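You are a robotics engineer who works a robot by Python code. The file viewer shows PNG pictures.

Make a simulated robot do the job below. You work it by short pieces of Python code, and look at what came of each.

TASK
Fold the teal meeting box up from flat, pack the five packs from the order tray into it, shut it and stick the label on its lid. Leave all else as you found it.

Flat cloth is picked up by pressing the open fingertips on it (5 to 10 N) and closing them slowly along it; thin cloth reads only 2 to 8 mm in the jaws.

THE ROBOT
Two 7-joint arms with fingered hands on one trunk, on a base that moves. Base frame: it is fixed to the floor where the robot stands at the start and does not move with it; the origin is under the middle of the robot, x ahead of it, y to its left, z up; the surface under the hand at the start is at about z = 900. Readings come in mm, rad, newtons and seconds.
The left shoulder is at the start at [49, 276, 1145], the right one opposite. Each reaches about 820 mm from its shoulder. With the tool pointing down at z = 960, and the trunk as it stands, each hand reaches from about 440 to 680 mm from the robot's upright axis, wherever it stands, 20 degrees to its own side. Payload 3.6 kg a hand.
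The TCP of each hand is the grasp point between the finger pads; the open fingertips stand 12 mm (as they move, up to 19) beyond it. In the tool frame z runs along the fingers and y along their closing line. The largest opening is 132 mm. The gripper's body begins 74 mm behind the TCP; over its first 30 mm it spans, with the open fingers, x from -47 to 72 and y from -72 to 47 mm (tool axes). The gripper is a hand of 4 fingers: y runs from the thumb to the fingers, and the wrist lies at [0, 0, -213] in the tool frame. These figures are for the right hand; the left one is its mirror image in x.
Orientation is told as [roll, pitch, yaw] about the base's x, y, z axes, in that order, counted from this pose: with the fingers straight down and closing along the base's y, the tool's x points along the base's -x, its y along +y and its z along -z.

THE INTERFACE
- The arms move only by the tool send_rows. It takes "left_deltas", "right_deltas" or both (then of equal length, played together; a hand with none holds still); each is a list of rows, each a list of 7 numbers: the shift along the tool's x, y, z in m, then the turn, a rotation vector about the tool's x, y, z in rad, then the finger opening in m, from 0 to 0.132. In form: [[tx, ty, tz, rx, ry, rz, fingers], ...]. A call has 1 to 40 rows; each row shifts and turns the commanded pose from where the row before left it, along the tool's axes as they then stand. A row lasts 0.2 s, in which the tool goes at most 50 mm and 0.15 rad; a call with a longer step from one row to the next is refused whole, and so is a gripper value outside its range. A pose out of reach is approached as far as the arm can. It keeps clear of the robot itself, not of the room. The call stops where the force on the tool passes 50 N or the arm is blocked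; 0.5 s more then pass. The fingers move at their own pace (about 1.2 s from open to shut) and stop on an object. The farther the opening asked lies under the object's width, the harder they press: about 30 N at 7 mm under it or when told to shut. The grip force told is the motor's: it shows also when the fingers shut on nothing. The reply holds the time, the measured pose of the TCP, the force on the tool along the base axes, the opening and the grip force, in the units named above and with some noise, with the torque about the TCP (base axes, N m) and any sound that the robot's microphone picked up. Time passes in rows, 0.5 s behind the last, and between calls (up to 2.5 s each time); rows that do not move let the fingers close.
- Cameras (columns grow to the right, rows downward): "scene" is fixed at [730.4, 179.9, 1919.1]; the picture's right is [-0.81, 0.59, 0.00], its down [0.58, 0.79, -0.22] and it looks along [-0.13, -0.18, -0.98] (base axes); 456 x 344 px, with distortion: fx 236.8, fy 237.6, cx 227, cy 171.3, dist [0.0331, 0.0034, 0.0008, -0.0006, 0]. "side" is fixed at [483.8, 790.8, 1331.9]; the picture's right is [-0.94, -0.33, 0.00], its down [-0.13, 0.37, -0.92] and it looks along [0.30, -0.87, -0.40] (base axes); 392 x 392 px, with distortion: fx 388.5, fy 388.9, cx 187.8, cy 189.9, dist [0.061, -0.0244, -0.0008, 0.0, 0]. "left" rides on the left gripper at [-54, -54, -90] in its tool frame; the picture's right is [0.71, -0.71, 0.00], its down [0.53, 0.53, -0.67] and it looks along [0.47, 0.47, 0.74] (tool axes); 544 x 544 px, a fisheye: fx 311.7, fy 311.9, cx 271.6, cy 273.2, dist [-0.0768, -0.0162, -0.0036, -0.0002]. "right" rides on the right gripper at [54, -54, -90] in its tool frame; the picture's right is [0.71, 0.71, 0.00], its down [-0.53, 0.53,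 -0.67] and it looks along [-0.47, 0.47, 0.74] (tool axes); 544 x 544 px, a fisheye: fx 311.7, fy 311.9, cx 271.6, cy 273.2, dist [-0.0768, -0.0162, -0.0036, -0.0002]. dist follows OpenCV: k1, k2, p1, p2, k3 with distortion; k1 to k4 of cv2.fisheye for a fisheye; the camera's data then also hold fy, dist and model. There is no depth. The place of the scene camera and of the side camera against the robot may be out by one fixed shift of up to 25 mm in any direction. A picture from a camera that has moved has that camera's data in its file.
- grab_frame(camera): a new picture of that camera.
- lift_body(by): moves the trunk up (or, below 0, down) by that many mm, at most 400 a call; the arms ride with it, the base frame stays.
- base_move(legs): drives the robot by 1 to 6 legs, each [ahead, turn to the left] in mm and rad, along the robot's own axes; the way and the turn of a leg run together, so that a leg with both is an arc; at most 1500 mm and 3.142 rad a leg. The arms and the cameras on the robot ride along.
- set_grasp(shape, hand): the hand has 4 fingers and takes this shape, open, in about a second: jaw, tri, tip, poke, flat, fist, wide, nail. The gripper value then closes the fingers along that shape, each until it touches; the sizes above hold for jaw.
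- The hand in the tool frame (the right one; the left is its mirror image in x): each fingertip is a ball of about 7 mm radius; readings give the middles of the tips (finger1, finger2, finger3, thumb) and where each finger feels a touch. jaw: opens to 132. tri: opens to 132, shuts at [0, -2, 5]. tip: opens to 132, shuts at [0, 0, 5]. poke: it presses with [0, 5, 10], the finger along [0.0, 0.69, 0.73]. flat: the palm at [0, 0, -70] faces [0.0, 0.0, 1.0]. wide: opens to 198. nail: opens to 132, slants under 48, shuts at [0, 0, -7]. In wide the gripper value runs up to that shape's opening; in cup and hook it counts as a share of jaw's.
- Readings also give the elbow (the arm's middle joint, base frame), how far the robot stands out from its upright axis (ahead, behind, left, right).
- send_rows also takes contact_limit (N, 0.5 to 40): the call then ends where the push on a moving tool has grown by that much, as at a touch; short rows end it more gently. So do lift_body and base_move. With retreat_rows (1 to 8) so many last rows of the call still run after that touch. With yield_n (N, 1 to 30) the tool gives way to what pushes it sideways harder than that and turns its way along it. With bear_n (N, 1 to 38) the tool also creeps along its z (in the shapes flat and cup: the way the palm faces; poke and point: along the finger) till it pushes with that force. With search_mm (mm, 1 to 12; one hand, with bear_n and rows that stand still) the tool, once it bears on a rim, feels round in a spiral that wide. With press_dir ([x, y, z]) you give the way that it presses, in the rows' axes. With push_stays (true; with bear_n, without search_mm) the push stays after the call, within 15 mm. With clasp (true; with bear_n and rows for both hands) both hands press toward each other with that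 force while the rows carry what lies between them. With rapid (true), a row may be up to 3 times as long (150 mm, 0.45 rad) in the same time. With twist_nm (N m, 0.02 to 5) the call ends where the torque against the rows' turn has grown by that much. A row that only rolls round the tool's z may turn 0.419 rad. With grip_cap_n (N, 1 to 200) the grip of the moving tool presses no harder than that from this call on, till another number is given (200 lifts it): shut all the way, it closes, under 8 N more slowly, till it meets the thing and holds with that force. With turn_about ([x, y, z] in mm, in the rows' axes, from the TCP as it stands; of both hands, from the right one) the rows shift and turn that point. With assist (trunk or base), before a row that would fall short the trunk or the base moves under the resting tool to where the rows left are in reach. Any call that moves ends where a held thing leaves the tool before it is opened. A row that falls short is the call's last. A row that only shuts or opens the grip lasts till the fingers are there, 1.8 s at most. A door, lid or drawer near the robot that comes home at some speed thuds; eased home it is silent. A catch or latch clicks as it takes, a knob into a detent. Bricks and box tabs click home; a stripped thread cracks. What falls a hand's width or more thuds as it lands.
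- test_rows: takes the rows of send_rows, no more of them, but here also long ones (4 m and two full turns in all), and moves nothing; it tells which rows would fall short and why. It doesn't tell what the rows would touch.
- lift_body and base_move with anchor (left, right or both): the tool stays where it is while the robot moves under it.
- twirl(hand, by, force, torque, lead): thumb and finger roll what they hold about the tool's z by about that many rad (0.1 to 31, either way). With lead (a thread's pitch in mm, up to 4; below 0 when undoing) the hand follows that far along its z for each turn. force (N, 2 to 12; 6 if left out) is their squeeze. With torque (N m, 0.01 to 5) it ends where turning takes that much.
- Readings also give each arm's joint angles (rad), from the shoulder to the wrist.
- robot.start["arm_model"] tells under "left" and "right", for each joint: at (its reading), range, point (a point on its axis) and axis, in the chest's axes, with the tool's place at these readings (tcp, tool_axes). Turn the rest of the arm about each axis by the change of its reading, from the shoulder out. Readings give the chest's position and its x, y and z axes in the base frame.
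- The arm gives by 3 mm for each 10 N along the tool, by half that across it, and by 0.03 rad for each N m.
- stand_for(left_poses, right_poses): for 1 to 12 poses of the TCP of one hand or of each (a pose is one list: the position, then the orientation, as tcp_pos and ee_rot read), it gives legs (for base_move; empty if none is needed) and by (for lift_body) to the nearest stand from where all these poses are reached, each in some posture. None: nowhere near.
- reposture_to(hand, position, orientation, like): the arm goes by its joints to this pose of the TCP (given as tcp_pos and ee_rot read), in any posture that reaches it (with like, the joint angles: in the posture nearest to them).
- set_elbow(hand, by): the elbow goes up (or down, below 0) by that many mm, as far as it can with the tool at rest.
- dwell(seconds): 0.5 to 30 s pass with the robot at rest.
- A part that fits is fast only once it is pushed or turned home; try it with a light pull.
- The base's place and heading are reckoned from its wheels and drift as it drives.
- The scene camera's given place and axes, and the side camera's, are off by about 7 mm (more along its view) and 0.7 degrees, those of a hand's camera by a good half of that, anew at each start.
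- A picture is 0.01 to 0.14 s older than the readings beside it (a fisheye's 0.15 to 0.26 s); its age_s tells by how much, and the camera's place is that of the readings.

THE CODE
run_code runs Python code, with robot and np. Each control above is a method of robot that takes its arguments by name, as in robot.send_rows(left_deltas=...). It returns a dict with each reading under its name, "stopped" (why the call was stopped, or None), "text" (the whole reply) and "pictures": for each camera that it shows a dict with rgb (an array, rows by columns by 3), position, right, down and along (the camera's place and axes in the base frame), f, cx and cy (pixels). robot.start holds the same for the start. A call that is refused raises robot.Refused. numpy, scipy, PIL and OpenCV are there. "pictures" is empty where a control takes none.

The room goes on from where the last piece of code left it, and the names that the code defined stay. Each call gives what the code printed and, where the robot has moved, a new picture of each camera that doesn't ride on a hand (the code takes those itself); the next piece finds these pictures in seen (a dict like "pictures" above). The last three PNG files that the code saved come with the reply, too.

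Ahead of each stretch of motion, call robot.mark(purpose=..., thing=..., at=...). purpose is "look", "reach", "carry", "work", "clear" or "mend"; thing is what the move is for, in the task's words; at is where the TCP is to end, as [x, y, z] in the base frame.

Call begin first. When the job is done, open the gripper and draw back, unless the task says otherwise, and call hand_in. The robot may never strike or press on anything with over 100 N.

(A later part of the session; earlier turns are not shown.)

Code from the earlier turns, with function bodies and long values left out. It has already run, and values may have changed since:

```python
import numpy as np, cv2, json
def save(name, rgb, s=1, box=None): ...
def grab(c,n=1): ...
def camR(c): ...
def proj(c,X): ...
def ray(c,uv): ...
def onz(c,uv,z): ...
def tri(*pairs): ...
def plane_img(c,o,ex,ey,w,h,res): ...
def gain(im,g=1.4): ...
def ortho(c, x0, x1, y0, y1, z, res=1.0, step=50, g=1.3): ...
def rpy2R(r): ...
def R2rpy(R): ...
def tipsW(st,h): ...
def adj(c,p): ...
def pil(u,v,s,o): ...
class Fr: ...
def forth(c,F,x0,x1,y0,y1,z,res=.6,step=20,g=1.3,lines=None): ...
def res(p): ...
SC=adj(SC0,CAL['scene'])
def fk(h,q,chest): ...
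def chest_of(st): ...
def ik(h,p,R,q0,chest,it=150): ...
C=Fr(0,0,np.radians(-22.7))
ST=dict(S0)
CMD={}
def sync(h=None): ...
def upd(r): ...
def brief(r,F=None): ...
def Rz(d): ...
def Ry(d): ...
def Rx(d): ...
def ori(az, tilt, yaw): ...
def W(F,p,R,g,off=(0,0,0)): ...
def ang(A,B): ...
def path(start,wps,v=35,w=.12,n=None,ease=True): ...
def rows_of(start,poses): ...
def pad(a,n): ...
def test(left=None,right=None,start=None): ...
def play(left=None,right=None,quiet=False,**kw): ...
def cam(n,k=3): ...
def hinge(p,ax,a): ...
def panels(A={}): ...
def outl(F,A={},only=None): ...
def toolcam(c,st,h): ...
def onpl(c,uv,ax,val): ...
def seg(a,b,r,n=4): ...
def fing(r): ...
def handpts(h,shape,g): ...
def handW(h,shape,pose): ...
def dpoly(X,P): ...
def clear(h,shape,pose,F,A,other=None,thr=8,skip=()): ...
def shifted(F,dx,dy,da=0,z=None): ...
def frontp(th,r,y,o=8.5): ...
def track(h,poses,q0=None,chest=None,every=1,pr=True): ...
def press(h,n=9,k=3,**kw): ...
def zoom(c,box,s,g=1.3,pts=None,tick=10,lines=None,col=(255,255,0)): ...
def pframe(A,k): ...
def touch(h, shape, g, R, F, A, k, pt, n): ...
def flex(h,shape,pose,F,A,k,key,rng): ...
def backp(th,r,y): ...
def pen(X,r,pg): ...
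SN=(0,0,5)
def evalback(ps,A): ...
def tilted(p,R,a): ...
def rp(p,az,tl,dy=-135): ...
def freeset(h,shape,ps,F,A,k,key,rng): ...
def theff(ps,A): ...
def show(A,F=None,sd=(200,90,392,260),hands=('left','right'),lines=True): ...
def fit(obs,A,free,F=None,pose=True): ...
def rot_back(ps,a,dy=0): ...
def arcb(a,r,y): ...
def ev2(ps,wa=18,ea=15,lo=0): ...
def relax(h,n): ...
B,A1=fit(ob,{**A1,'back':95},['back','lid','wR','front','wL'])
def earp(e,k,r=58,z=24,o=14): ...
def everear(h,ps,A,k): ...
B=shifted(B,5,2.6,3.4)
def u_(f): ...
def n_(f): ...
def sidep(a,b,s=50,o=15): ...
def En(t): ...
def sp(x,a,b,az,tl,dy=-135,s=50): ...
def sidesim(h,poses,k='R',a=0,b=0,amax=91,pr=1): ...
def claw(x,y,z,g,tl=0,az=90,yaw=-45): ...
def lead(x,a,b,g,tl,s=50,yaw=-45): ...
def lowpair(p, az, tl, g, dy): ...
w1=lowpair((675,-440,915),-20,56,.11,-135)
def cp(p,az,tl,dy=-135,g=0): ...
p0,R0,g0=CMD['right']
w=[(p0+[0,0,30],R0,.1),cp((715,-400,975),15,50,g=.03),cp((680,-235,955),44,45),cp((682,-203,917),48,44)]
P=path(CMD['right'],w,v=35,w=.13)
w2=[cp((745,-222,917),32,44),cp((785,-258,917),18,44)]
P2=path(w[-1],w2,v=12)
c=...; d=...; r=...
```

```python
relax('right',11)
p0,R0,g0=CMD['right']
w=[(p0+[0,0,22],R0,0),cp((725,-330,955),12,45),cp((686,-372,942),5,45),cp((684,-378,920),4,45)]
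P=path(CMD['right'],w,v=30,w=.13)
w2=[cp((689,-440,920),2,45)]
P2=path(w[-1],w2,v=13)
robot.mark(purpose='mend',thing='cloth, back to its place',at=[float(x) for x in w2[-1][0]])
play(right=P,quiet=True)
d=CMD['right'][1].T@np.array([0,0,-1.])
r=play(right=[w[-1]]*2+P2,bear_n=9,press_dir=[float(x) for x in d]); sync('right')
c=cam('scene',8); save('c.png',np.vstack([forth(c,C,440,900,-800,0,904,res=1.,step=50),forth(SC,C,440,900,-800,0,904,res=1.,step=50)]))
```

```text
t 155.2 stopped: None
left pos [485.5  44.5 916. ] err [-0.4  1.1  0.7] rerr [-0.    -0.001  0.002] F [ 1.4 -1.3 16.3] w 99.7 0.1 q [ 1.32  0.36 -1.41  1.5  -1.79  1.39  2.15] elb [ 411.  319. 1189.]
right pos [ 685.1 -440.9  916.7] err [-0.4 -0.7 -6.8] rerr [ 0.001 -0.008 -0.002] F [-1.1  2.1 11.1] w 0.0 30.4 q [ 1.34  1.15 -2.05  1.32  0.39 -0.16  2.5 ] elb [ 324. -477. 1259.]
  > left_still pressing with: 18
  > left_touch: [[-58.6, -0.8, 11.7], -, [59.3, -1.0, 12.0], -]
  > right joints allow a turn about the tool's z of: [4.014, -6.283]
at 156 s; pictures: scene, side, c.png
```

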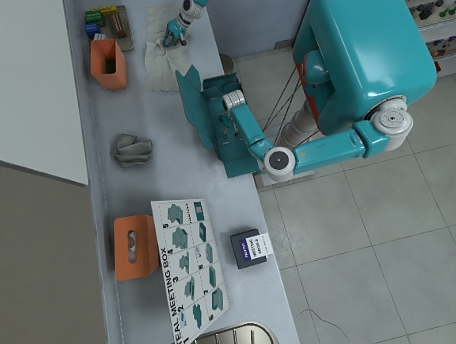

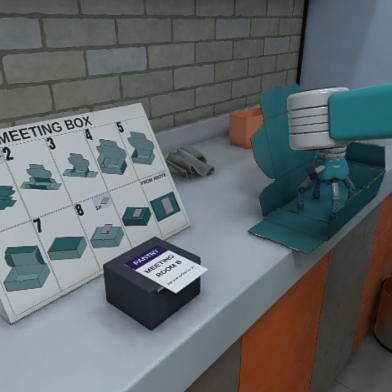

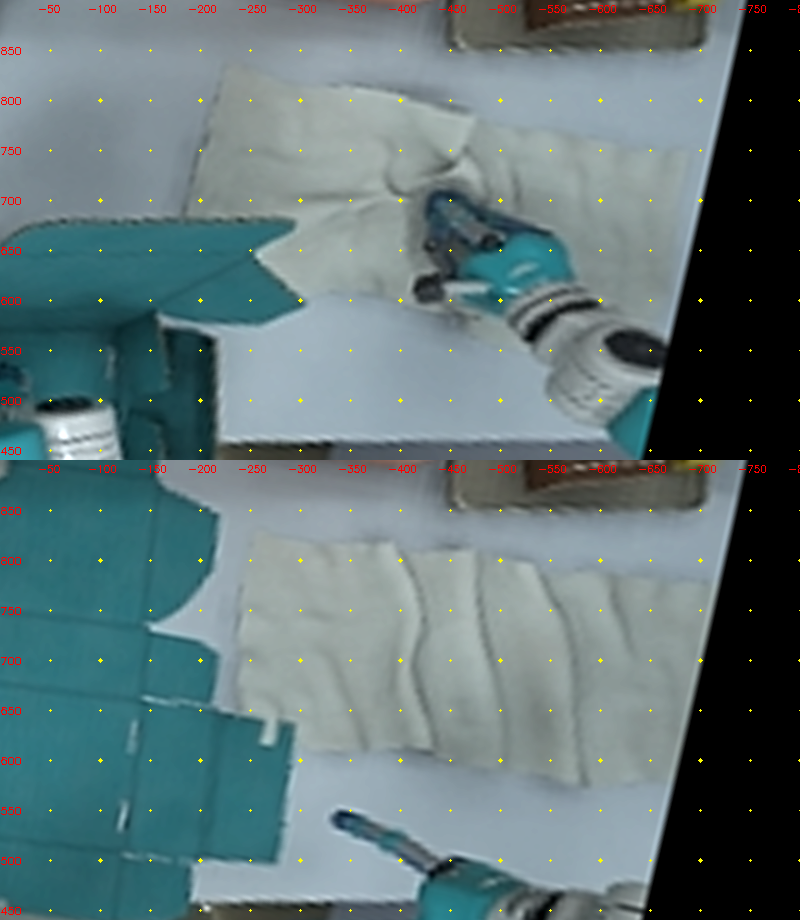

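```python
def thumbp(p,az,tl,g,dy=-135): return W(B,p,ori(az,tl,az+dy),g,(0,-(g*500+7),5))
def tipsB(h,ps):
    r_=ps[2]*500+7; s=1 if h=='right' else -1
    return B.l(ps[0]+np.array([[s*r_,0,5],[0,r_,5],[-s*r_,0,5],[0,-r_,5]])@ps[1].T).round()
wq=[thumbp((40,-215,52),92,76,.13,-131),thumbp((38,-160,50),100,78,.13,-131),thumbp((36,-132,50),102,78,.13,-131),thumbp((-13,-131,50),102,78,.13,-131)]
for w in wq: print(tipsB('right',w).tolist())
for w,A in zip(wq,(dict(outR=56),dict(outR=58),dict(outR=88),dict(outR=88,back=89,lid=-2))):
    print(clear('right','jaw',w,B,{**A1,**A},other=('left','jaw',CMD['left']),thr=15))
wx=[thumbp((-13,-131,50),102,78,.13,-131),thumbp((-14,-131,54),70,72,.125),thumbp((-15,-131,58),48,64,.10),thumbp((-16,-131,64),50,56,.04),rp((-16,-128,88),66,46),lead(-15,90,66,.02,27,s=42)]
P=path(wx[0],wx[1:],v=16,w=.13)
A=dict(A1,outR=88,back=89,lid=-2,inR=62)
for i,ps in enumerate(P): print(i,round(ps[2],3),clear('right','jaw',ps,B,A,thr=10))
w0=[cp((696,-464,917),2,45),cp((690,-455,950),8,48,g=.02),W(C,(610,-350,1010),ori(58,66,58-133),.1,SN)]
P0=path(CMD['right'],w0+wq,v=35,w=.13)
test(right=P0+P); track('right',P0+P,every=5)
```

```text
[[32.0, -191.0, 151.0], [133.0, -185.0, 157.0], [141.0, -210.0, 59.0], [40.0, -215.0, 52.0]]
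[[27.0, -140.0, 149.0], [127.0, -121.0, 156.0], [138.0, -141.0, 57.0], [38.0, -160.0, 50.0]]
[[25.0, -113.0, 149.0], [124.0, -90.0, 156.0], [135.0, -109.0, 57.0], [36.0, -132.0, 50.0]]
[[-24.0, -112.0, 149.0], [75.0, -89.0, 156.0], [86.0, -108.0, 57.0], [-13.0, -131.0, 50.0]]
{}
{'lid': (6, 'tip1'), 'outR': (1, 'tip3'), 'inR': (11, 'tip3'), 'wR': (3, 'tip1')}
{'lid': (-7, 'tip1'), 'ebR': (8, 'tip3'), 'outR': (4, 'tip3'), 'wR': (-5, 'f1')}
{'back': (1, 'tip2'), 'lid': (-5, 'f1'), 'efR': (1, 'tip3'), 'ebR': (2, 'f2'), 'outR': (3, 'tip3'), 'wR': (-7, 'f1')}
0 0.13 {'back': (2, 'tip2'), 'lid': (-6, 'f1'), 'efR': (2, 'tip3'), 'ebR': (2, 'tip2'), 'outR': (4, 'tip3'), 'wR': (-8, 'f1')}
1 0.129 {'back': (8, 'tip2'), 'lid': (-7, 'tip1'), 'efR': (3, 'tip3'), 'ebR': (8, 'tip2'), 'outR': (5, 'tip3'), 'wR': (-5, 'tip1')}
2 0.129 {'lid': (0, 'tip1'), 'efR': (3, 'tip3'), 'outR': (5, 'tip3'), 'wR': (0, 'tip1')}
3 0.127 {'lid': (10, 'tip1'), 'efR': (3, 'tip3'), 'outR': (5, 'tip3'), 'wR': (7, 'tip1')}
4 0.126 {'efR': (1, 'tip3'), 'outR': (4, 'tip3')}
5 0.123 {'efR': (-1, 'tip3'), 'outR': (2, 'tip3')}
6 0.118 {'efR': (-2, 'tip3'), 'outR': (0, 'tip3')}
7 0.111 {'efR': (-2, 'tip3'), 'outR': (0, 'tip3')}
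8 0.093 {'efR': (2, 'tip3'), 'outR': (4, 'tip3'), 'wR': (6, 'f1')}
9 0.069 {'efR': (2, 'tip3'), 'outR': (4, 'tip3'), 'wR': (0, 'tip1')}
10 0.046 {'efR': (1, 'tip3'), 'outR': (3, 'tip3'), 'inR': (6, 'tip0')}
11 0.023 {'efR': (4, 'tip3'), 'outR': (3, 'tip3'), 'inR': (4, 'tip0')}
12 0.007 {'efR': (9, 'tip3'), 'outR': (5, 'tip3'), 'inR': (5, 'tip0')}
13 0.0 {'outR': (6, 'tip3'), 'inR': (5, 'tip3')}
14 0.0 {'outR': (7, 'tip3'), 'inR': (3, 'tip3')}
15 0.002 {'outR': (9, 'tip2'), 'inR': (2, 'tip3')}
16 0.007 {'inR': (0, 'tip3')}
17 0.016 {'inR': (-2, 'tip0')}
18 0.02 {'inR': (-3, 'tip0')}
TEST 39 every row is in reach
right fingertips at the last pose, as now bent (base frame): [[405.0, -267.0, 994.0], [411.0, -270.0, 994.0], [408.0, -276.0, 991.0], [403.0, -274.0, 995.0]]
0 [ 691. -457.  918.] [ 1.34  1.14 -2.07  1.26  0.52 -0.1   2.38] marg 0.50 j3 err 0 0.00 sw 520 elb [ 325. -474. 1262.]
5 [ 649. -415.  996.] [ 1.24  1.4  -1.84  1.42  0.43  0.34  1.96] marg 0.73 j3 err 0 0.00 sw 494 elb [ 263. -520. 1280.]
10 [ 600. -329. 1012.] [ 1.1   1.31 -1.64  1.29  0.19  0.9   1.84] marg 0.92 j3 err 0 0.00 sw 514 elb [ 274. -514. 1247.]
15 [ 580. -177. 1007.] [ 1.11  0.89 -1.52  0.98 -0.03  1.32  1.83] marg 0.69 j6 err 0 0.00 sw 557 elb [ 353. -429. 1186.]
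20 [ 528. -120. 1006.] [ 1.06  0.96 -1.46  1.35 -0.09  1.07  1.87] marg 0.94 j6 err 0 0.00 sw 506 elb [ 337. -449. 1186.]
25 [ 530. -142. 1004.] [ 0.9   1.24 -1.36  1.9   0.1   0.24  1.87] marg 0.61 j4 err 0 0.00 sw 396 elb [ 269. -512. 1204.]
30 [ 500. -141.  985.] [ 0.83  1.26 -1.29  2.21  0.42 -0.38  1.65] marg 0.31 j4 err 0 0.00 sw 323 elb [ 257. -518. 1200.]
35 [ 474. -119. 1000.] [ 1.58  1.17 -1.9   2.09  1.8  -0.37  0.39] marg 0.43 j4 err 0 0.00 sw 353 elb [ 329. -461. 1324.]
38 [ 479.  -95. 1007.] [ 1.5   1.03 -1.64  1.96  1.82 -0.77  0.27] marg 0.55 j4 err 0 0.00 sw 384 elb [ 358. -433. 1301.]
at 159 s; pictures: scene, side
```

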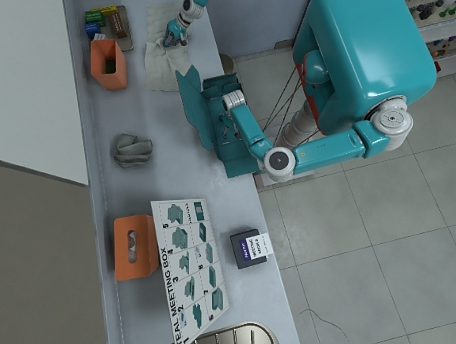

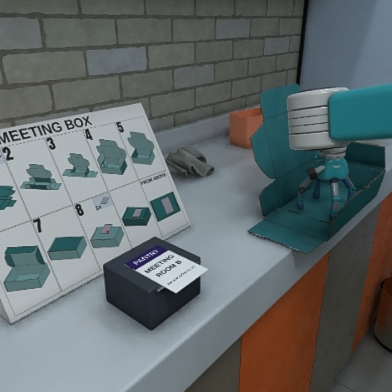

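```python
dq=-148
wq=[thumbp((48,-215,60),94,76,.13,dq),thumbp((46,-165,58),100,78,.13,dq),thumbp((42,-130,58),103,78,.13,dq),thumbp((-14,-129.5,58),103,78,.13,dq)]
for w in wq: print(tipsB('right',w).tolist())
for w,A in zip(wq,(dict(outR=56),dict(outR=58),dict(outR=88),dict(outR=88,back=89,lid=-3))):
    print(clear('right','jaw',w,B,{**A1,**A},other=('left','jaw',CMD['left']),thr=15))
wx=[wq[-1],thumbp((-15,-130,58),76,73,.125,-142),thumbp((-19,-131,58),52,66,.10),thumbp((-24,-130,62),52,58,.04),rp((-20,-126,87),66,46),lead(-15,90,64,.02,27,s=42)]
P=path(wx[0],wx[1:],v=16,w=.13)
A=dict(A1,outR=88,back=89,lid=-3,inR=62)
for i,ps in enumerate(P): print(i,round(ps[2],3),clear('right','jaw',ps,B,A,thr=10,skip=('efR',)))
w0=[cp((696,-464,917),2,45),cp((690,-455,950),8,48,g=.02),W(C,(610,-350,1010),ori(58,66,58-140),.1,SN)]
P0=path(CMD['right'],w0+wq,v=35,w=.13)
for i,ps in enumerate(P0[6:]): print(i+6,B.l(ps[0]).round(),clear('right','jaw',ps,B,A1,thr=12))
test(right=P0+P)
```

```text
[[69.0, -189.0, 156.0], [169.0, -188.0, 134.0], [147.0, -214.0, 38.0], [48.0, -215.0, 60.0]]
[[65.0, -141.0, 155.0], [164.0, -128.0, 133.0], [145.0, -152.0, 36.0], [46.0, -165.0, 58.0]]
[[60.0, -105.0, 155.0], [157.0, -87.0, 133.0], [140.0, -112.0, 36.0], [42.0, -130.0, 58.0]]
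[[4.0, -104.0, 155.0], [101.0, -87.0, 133.0], [84.0, -112.0, 36.0], [-14.0, -129.0, 58.0]]
{}
{'outR': (1, 'tip3'), 'inR': (5, 'tip3'), 'wR': (5, 'f0')}
{'ebR': (6, 'tip3'), 'outR': (2, 'tip3'), 'wR': (-9, 'f0')}
{'back': (-1, 'tip2'), 'lid': (12, 'tip1'), 'efR': (-1, 'tip3'), 'ebR': (0, 'tip2'), 'outR': (1, 'tip3'), 'wR': (6, 'f0')}
0 0.13 {'back': (0, 'tip2'), 'ebR': (0, 'tip2'), 'outR': (1, 'tip2')}
1 0.129 {'back': (10, 'tip2'), 'ebR': (10, 'tip2'), 'outR': (3, 'tip3')}
2 0.128 {'outR': (3, 'tip3')}
3 0.126 {'outR': (2, 'tip3')}
4 0.123 {'outR': (0, 'tip3')}
5 0.118 {'outR': (-1, 'tip3')}
6 0.111 {'outR': (0, 'tip3')}
7 0.093 {'outR': (4, 'tip3'), 'wR': (0, 'f1')}
8 0.07 {'outR': (4, 'tip3'), 'wR': (6, 'tip1')}
9 0.046 {'outR': (2, 'tip3'), 'inR': (5, 'tip0')}
10 0.023 {'outR': (2, 'tip3'), 'inR': (2, 'tip0')}
11 0.007 {'outR': (2, 'tip3'), 'inR': (3, 'tip0')}
12 0.0 {'outR': (4, 'tip3'), 'inR': (3, 'tip3')}
13 0.0 {'outR': (6, 'tip3'), 'inR': (1, 'tip3')}
14 0.002 {'outR': (9, 'tip2'), 'inR': (1, 'tip3')}
15 0.007 {'inR': (1, 'tip3')}
16 0.016 {'inR': (-1, 'tip0')}
17 0.02 {'inR': (-2, 'tip0')}
6 [ 138. -398.  102.] {}
7 [ 126. -382.  107.] {}
8 [ 115. -364.  110.] {}
9 [ 107. -342.  110.] {}
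10 [ 104. -318.  108.] {}
11 [ 105. -292.  106.] {}
12 [ 107. -264.  103.] {}
13 [ 109. -232.  100.] {}
14 [ 108. -199.   98.] {}
15 [ 107. -165.   97.] {'outR': (9, 'tip3'), 'inR': (10, 'tip3'), 'wR': (8, 'f0')}
16 [ 104. -132.   96.] {'outR': (-6, 'f3'), 'inR': (-4, 'f3'), 'wR': (-4, 'f0')}
17 [  89. -106.   96.] {'ebR': (-1, 'tip3'), 'outR': (5, 'f3'), 'inR': (-8, 'f3'), 'wR': (-3, 'f0')}
18 [  56. -109.   96.] {'back': (0, 'tip2'), 'lid': (-9, 'f1'), 'efR': (1, 'tip3'), 'ebR': (1, 'f2'), 'outR': (4, 'f3'), 'inR': (-7, 'f3'), 'wR': (-9, 'f1')}
19 [  45. -113.   96.] {'back': (-6, 'tip2'), 'lid': (2, 'f1'), 'efR': (-1, 'tip3'), 'ebR': (-5, 'f2'), 'outR': (0, 'f2'), 'inR': (-8, 'f3'), 'wR': (-9, 'f1')}
TEST 38 every row is in reach
right fingertips at the last pose, as now bent (base frame): [[404.0, -268.0, 995.0], [411.0, -271.0, 996.0], [408.0, -277.0, 993.0], [403.0, -275.0, 996.0]]
at 161 s; pictures: scene, side
```

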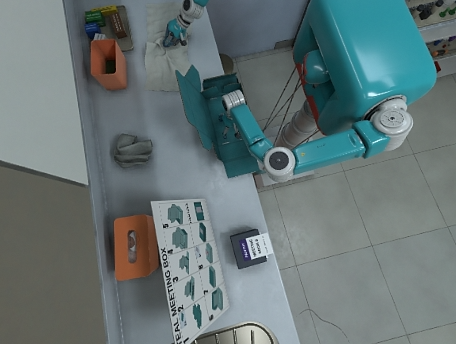

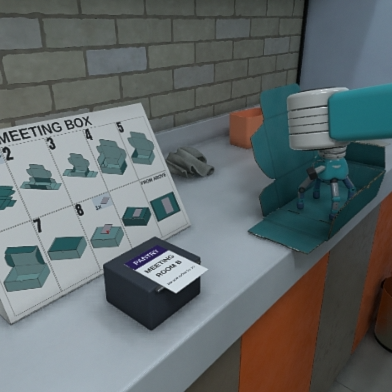

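```python
dq=-144
wq=[thumbp((32,-215,60),94,76,.13,dq),thumbp((30,-165,58),100,78,.13,dq),thumbp((26,-131,57),103,78,.13,dq)]
wq2=thumbp((-13,-130,57),103,78,.13,dq)
print(tipsB('right',wq[-1]).tolist(),tipsB('right',wq2).tolist())
ok=True
for w,A in zip(wq+[wq2],(dict(outR=56),dict(outR=58),dict(outR=88),dict(outR=88,back=89,lid=-3))):
    c_=clear('right','jaw',w,B,{**A1,**A},other=('left','jaw',CMD['left']),thr=15); print(c_)
    if min([v[0] for v in c_.values()]+[9])<-2: ok=False
if ok:
    wd=cp((696,-464,917),2,45)
    d=CMD['right'][1].T@np.array([0,0,-1.])
    robot.mark(purpose='mend',thing='cloth, back to its place',at=[float(x) for x in wd[0]])
    p0,R0,g0=CMD['right']; wd=(p0+C.R@np.array([8,-24,0.]),R0,0)
    play(right=path(CMD['right'],[wd],v=12),bear_n=9,press_dir=[float(x) for x in d],quiet=True)
    relax('right',9)
    w0=[(wd[0]+[0,0,35],R0,.01),W(C,(600,-350,1005),ori(58,66,58-140),.1,SN)]
    robot.mark(purpose='reach',thing='right back corner of the meeting box',at=[float(x) for x in wq[0][0]])
    play(right=path(CMD['right'],w0+wq[:1],v=35,w=.135),quiet=True)
    robot.mark(purpose='work',thing='right side and back wall of the meeting box',at=[float(x) for x in wq2[0]])
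    r=play(right=path(wq[0],wq[1:]+[wq2],v=13))
    A1.update(outR=88,back=88,lid=-3)
    show(A1,B)
```

```text
[[37.0, -107.0, 155.0], [136.0, -88.0, 140.0], [125.0, -112.0, 41.0], [26.0, -131.0, 57.0]] [[-2.0, -106.0, 155.0], [97.0, -87.0, 140.0], [86.0, -111.0, 41.0], [-13.0, -130.0, 57.0]]
{}
{'outR': (1, 'tip3'), 'inR': (5, 'tip3')}
{'lid': (9, 'tip1'), 'ebR': (7, 'tip3'), 'outR': (3, 'tip3'), 'wR': (8, 'f0')}
{'back': (1, 'tip2'), 'lid': (6, 'tip1'), 'efR': (0, 'tip3'), 'ebR': (2, 'tip2'), 'outR': (2, 'tip3'), 'wR': (8, 'f1')}
t 168.4 stopped: None
left pos [486.9  41.7 915.1] err [ 1.  -1.6 -0.2] rerr [0.004 0.002 0.001] F [-1.   1.9 17.4] w 99.7 0.0 q [ 1.32  0.36 -1.41  1.5  -1.79  1.39  2.15] elb [ 413.  317. 1186.]
right pos [ 537.8 -116.8 1002. ] err [ 0.3 -2.1  0.6] rerr [-0.003  0.005  0.001] F [1.1 0.5 0.3] w 130.1 0.0 q [ 1.2   0.87 -1.68  1.19  0.06  1.2   1.98] elb [ 365. -423. 1202.]
  > left_still pressing with: 18
  > left_touch: [[-59.8, -0.3, 11.8], -, [59.6, -0.9, 11.1], -]
  > right_touch: [-, [3.8, 68.9, 7.1], [-67.6, -4.5, 6.0], [0.8, -70.5, 11.4]]
  > right joints allow a turn about the tool's z of: [1.396, -5.585]
at 168 s; pictures: scene, side, a.png, b.png, c.png
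```

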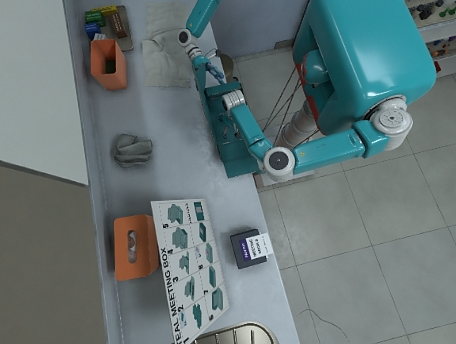

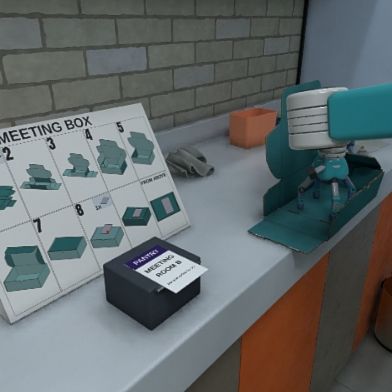

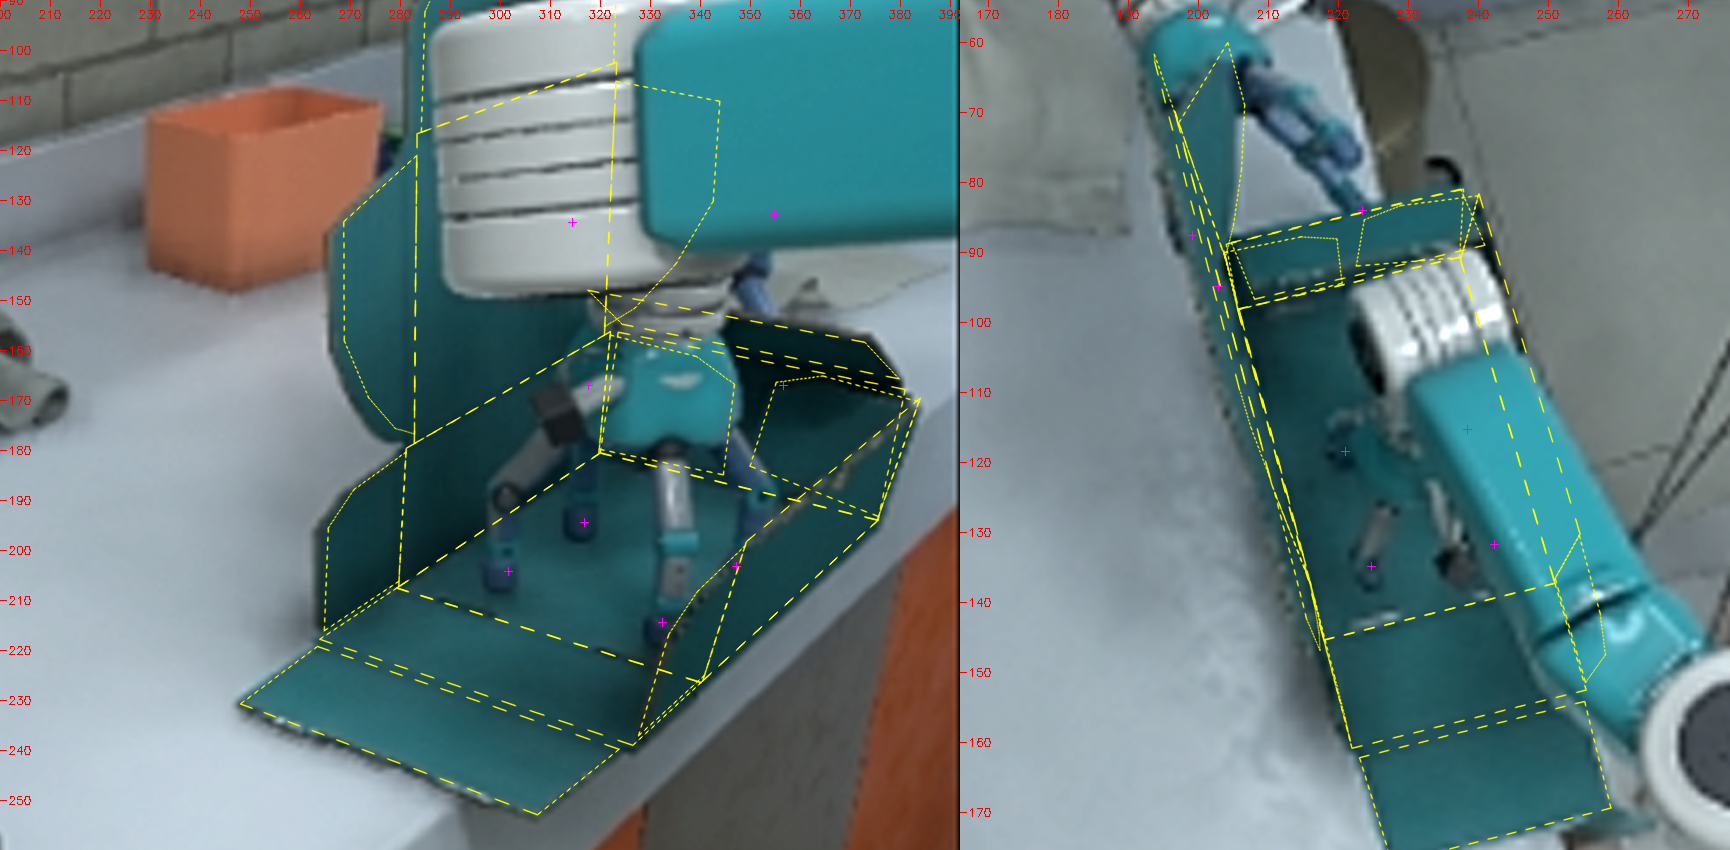

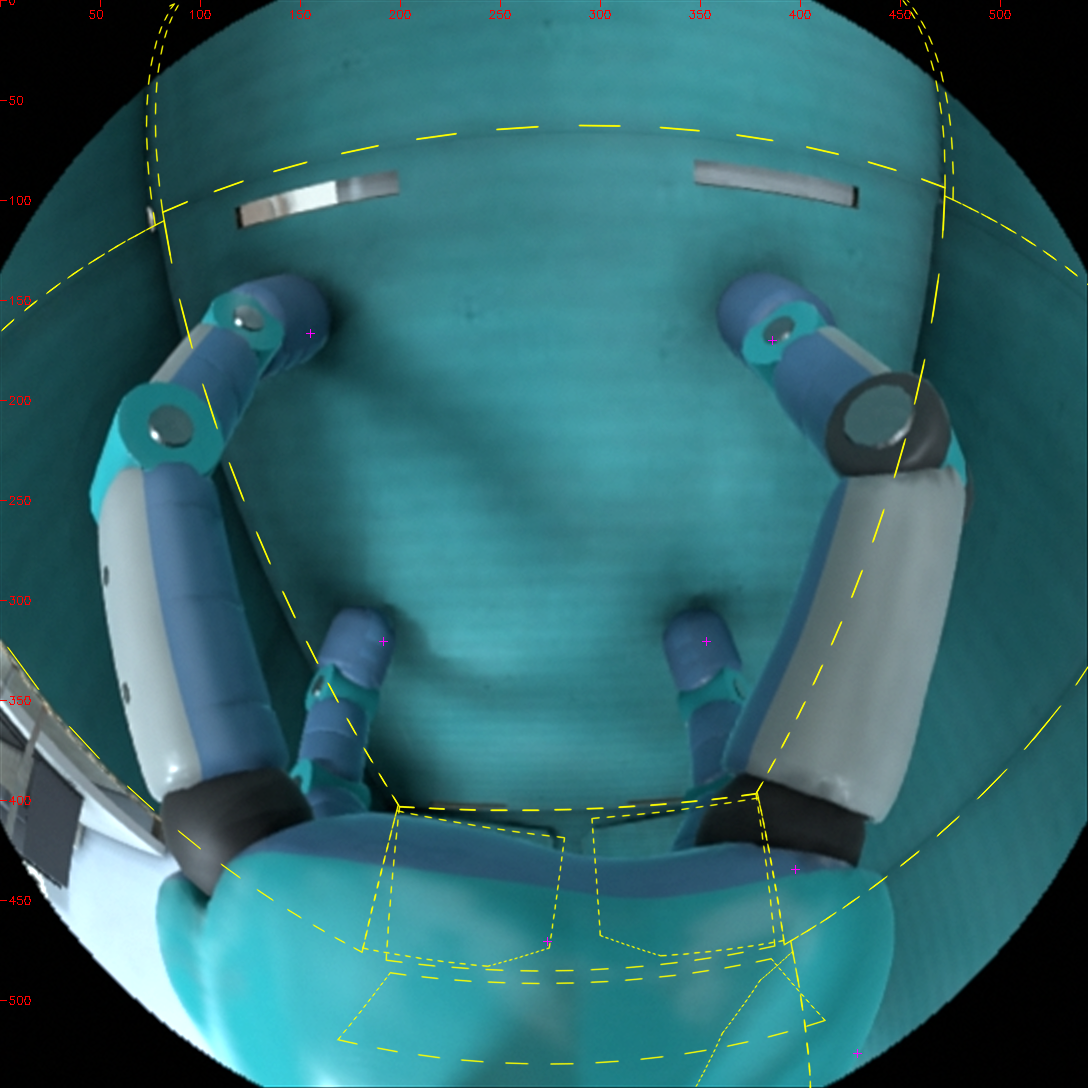

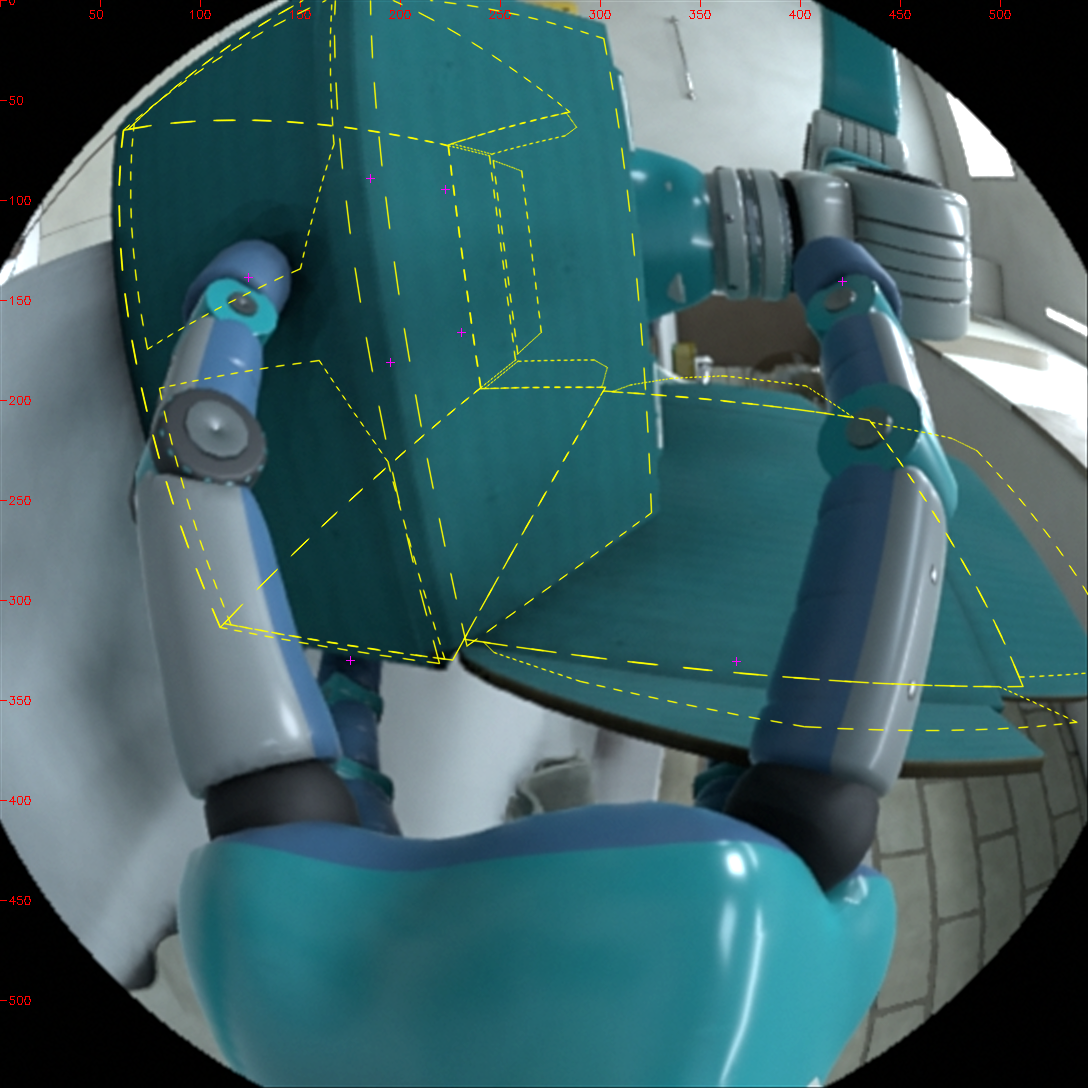

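```python
wx=[thumbp((-16,-129,57),103,78,.13,-144),thumbp((-17,-130,57),78,73,.125,-141),thumbp((-21,-131,58),52,66,.10),thumbp((-26,-130,62),52,58,.04),rp((-22,-126,87),66,46),lead(-17,90,66,.02,27,s=42)]
tl=9
wc=[lead(-16,90,92,.08,tl+1,s=48),lead(-15,90,118,.10,tl,s=48)]
wd=[lead(-13,90,148,.08,tl),claw(-10,-114,27,.04,tl)]
P=path(CMD['right'],wx[:1],v=3)+path(wx[0],wx[1:],v=18,w=.135); Pc=path(wx[-1],wc,v=12,w=.11)
r=test(right=P+Pc+path(wc[-1],wd,v=14))
if 'every row' in r['text']:
    robot.mark(purpose='work',thing='right inner panel of the meeting box',at=[float(x) for x in wc[-1][0]])
    r=play(right=P)
    if not r['stopped']: r=play(right=Pc,contact_limit=18)
    A1.update(outR=90,inR=118,back=87)
    show(A1,B)
```

```text
TEST 31 every row is in reach
right fingertips at the last pose, as now bent (base frame): [[373.0, -229.0, 938.0], [468.0, -268.0, 937.0], [430.0, -361.0, 921.0], [335.0, -323.0, 922.0]]
t 173.4 stopped: None
left pos [486.7  41.7 915.4] err [ 0.8 -1.7  0.1] rerr [ 0.001 -0.001 -0.003] F [ 0.5  0.5 18.8] w 100.3 0.1 q [ 1.32  0.36 -1.41  1.5  -1.79  1.39  2.15] elb [ 413.  317. 1186.]
right pos [ 477.7  -95.8 1006.6] err [ 0.2 -0.3 -0.4] rerr [-0.009  0.005 -0.001] F [ 0.4 -0.2  1.3] w 20.8 0.0 q [ 2.16  0.67 -2.56  1.95  0.28  0.32  2.14] elb [ 367. -295. 1446.]
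  > left_still pressing with: 18
  > left_touch: [[-60.5, -0.7, 11.6], -, [60.1, -0.9, 12.8], -]
  > right_touch: [-, -, [-16.2, -4.1, 12.3], -]
  > right joints allow a turn about the tool's z of: [0.873, -6.283]
t 175.6 stopped: stopped in row 6 (right hand): the force on the tool changed by as much as was asked; the commanded pose now lies on the row's line, as far along as the tool got
left pos [486.6  41.7 915.3] err [ 0.7 -1.7  0. ] rerr [0.003 0.003 0.   ] F [ 1.1  0.  18.5] w 100.0 0.0 q [ 1.32  0.36 -1.41  1.5  -1.78  1.4   2.15] elb [ 412.  320. 1185.]
right pos [ 479.3 -104.6  989.2] err [-0.3  2.6 24.8] rerr [-0.019  0.013  0.002] F [-2.2 -3.4 10.6] w 104.1 0.1 q [ 2.23  0.46 -2.56  1.88 -0.31  0.38  2.86] elb [ 366. -227. 1452.]
  > left_still pressing with: 18
  > left_touch: [[-59.4, -1.0, 12.4], -, [60.6, -1.1, 12.6], -]
  > right_touch: [-, -, [-69.7, 3.6, 10.0], [1.7, -62.8, 11.4]]
  > right joints allow a turn about the tool's z of: [0.175, -6.283]
  > stopped in row 6 (right hand): the force on the tool changed by as much as was asked; the commanded pose now lies on the row's line, as far along as the tool got
at 176 s; pictures: scene, side, a.png, b.png, c.png
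```

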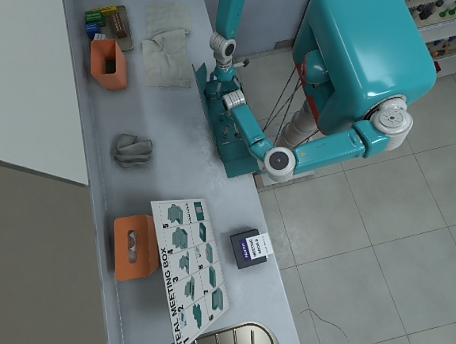

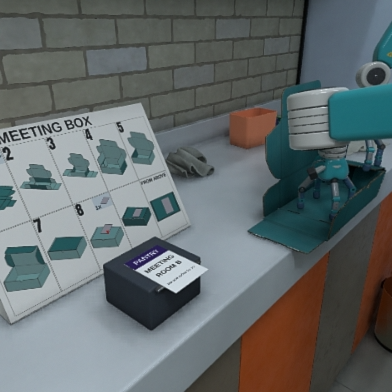

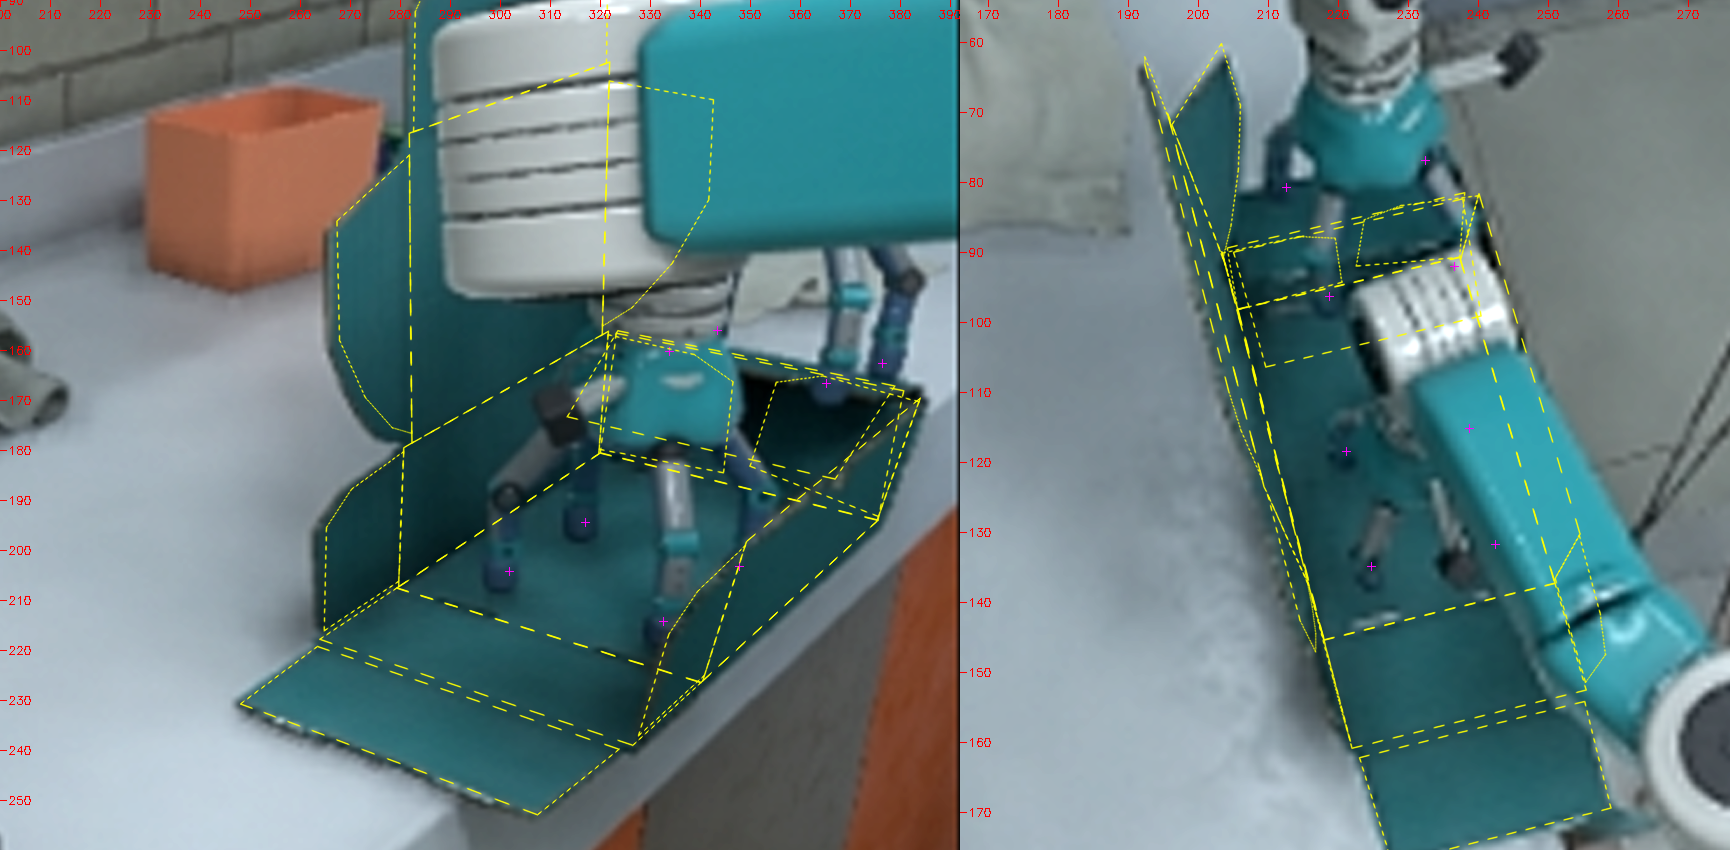

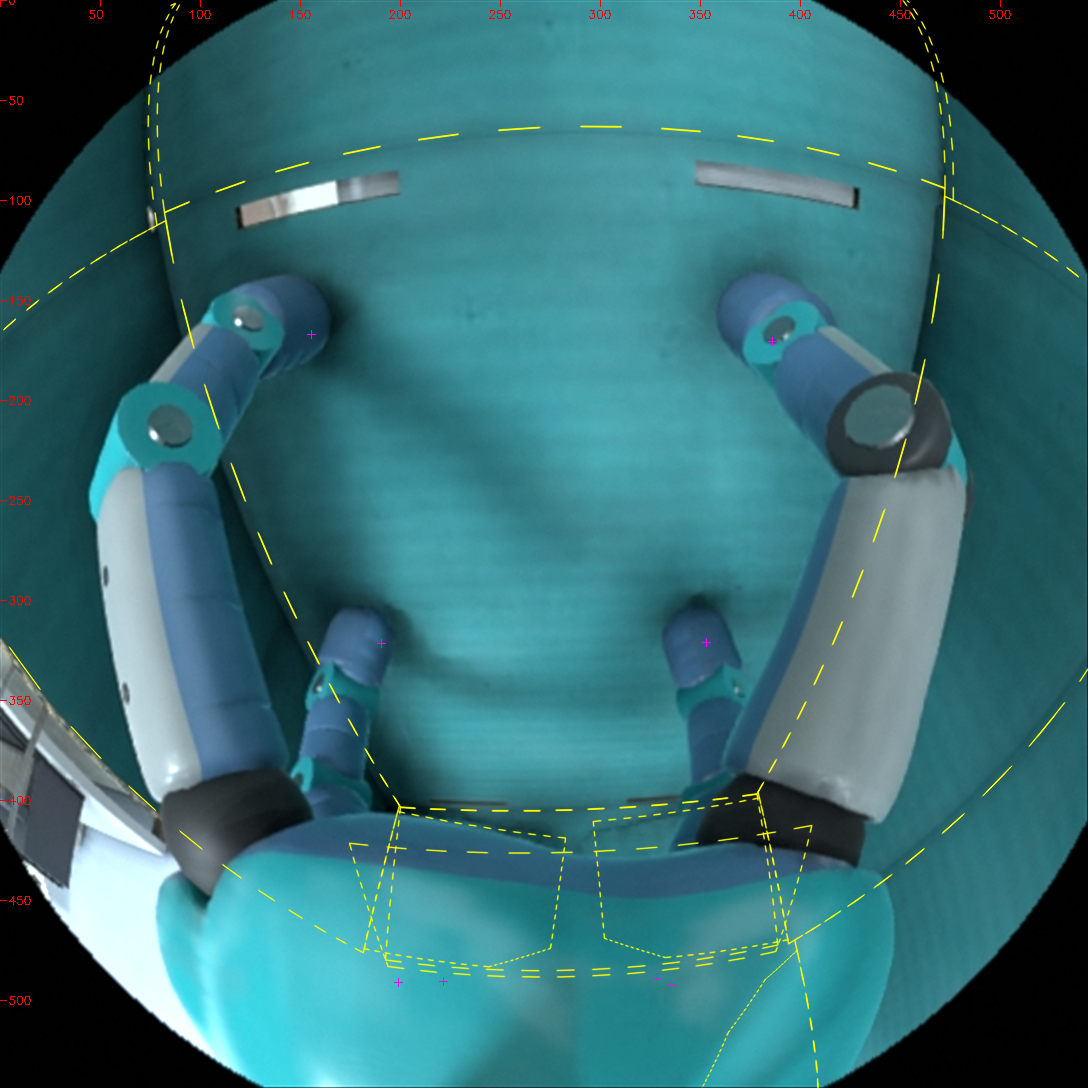

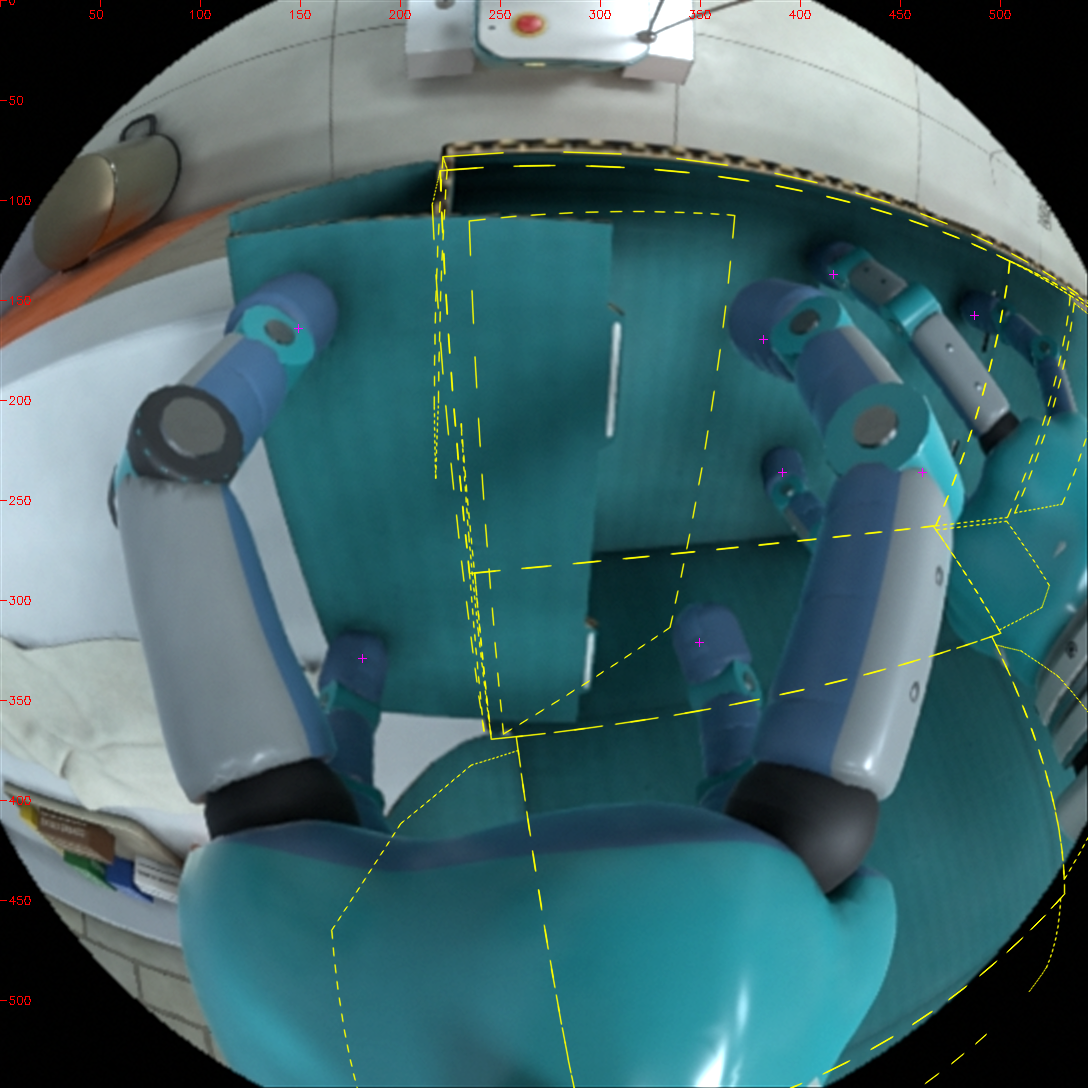

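```python
def two(x,T,L,s=-1):
    # T: trailing (outer) tips, L: leading (inner) tips, both as (y,z) for the right side; s=+1 mirrors to the left side
    T=np.array(T,float); L=np.array(L,float); d=L-T; sp_=np.linalg.norm(d); g=(sp_/np.sqrt(2)-7)/500; tl=np.degrees(np.arctan2(d[1],d[0])); m=(T+L)/2
    return W(B,(x,m[0],m[1]),ori(90,tl,-45),g,SN) if s<0 else W(B,(x,-m[0],m[1]),ori(-90,tl,45),g,SN)
relax('right',10)
print(tipsB('right',CMD['right']).tolist(), B.l(tipsW(ST,'right')).round().tolist())
wy=[two(-17,(-143,80),(-74,124)),two(-19,(-160,85),(-95,136)),two(-20,(-172,70),(-106,122)),two(-20,(-168,53),(-102,107))]
wz=[two(-18,(-147,53),(-81,100)),two(-15,(-129,55),(-64,89)),two(-13,(-129,50),(-63,62))]
wd=[two(-11,(-129,32),(-77,38)),two(-10,(-128,24),(-94,28))]
P=path(CMD['right'],wy,v=16,w=.13); Pz=path(wy[-1],wz,v=10); Pd=path(wz[-1],wd,v=9)
A=dict(A1,back=86,lid=-3)
for i,ps in enumerate(P+Pz+Pd): print(i,round(ps[2],3),clear('right','jaw',ps,B,A,other=('left','jaw',CMD['left']),thr=8,skip=('efR','ebR','inR','outR')),end='; ')
test(right=P+Pz+Pd)
```

```text
[[-56.0, -62.0, 83.0], [25.0, -62.0, 82.0], [25.0, -142.0, 71.0], [-56.0, -142.0, 72.0]] [[-54.0, -63.0, 88.0], [24.0, -62.0, 88.0], [31.0, -147.0, 76.0], [-57.0, -143.0, 77.0]]
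0 0.1 {}; 1 0.1 {}; 2 0.101 {}; 3 0.102 {}; 4 0.102 {}; 5 0.103 {}; 6 0.105 {}; 7 0.106 {}; 8 0.107 {}; 9 0.106 {}; 10 0.103 {}; 11 0.1 {}; 12 0.095 {}; 13 0.088 {}; 14 0.084 {}; 15 0.082 {}; 16 0.081 {}; 17 0.08 {}; 18 0.075 {}; 19 0.066 {}; 20 0.056 {}; 21 0.04 {}; 22 0.034 {}; TEST 23 every row is in reach
right fingertips at the last pose, as now bent (base frame): [[383.0, -236.0, 935.0], [456.0, -266.0, 936.0], [430.0, -347.0, 925.0], [350.0, -310.0, 925.0]]
at 176 s; pictures: scene, side
```

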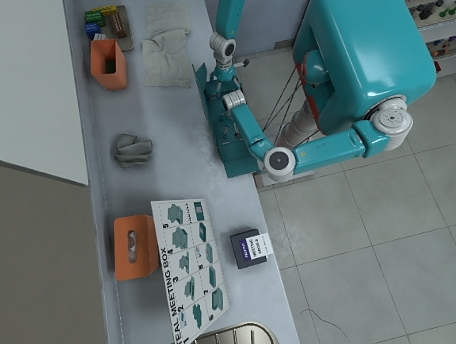

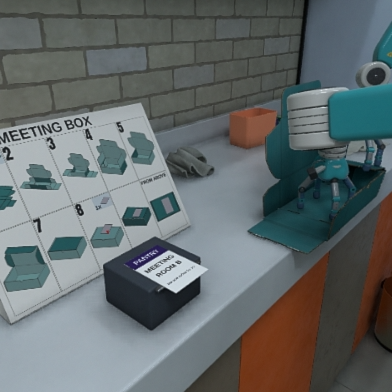

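```python
robot.mark(purpose='mend',thing='right side of the meeting box',at=[float(x) for x in wy[-1][0]])
r=play(right=P)
A1.update(outR=60,inR=90,back=86)
show(A1,B,hands=('right',))
```

```text
t 177.9 stopped: None
left pos [486.7  41.7 915.3] err [ 0.8 -1.7  0. ] rerr [ 0.002  0.003 -0.   ] F [ 2.1  0.8 18.2] w 99.7 0.2 q [ 1.32  0.36 -1.41  1.5  -1.78  1.39  2.15] elb [ 412.  320. 1185.]
right pos [ 473.9 -137.3  987. ] err [-1.1  3.1  1.1] rerr [ 0.018 -0.007  0.006] F [-2.8  0.1  0.4] w 105.2 0.0 q [ 1.75  1.09 -2.2   1.95 -0.32  0.38  2.35] elb [ 345. -435. 1353.]
  > left_still pressing with: 18
  > left_touch: [[-59.7, -0.8, 12.1], -, [60.0, -0.8, 12.0], -]
  > right_touch: [-, [-3.4, 61.3, 11.6], -, -]
  > right joints allow a turn about the tool's z of: [1.396, -6.109]
at 178 s; pictures: scene, side, a.png, b.png
```

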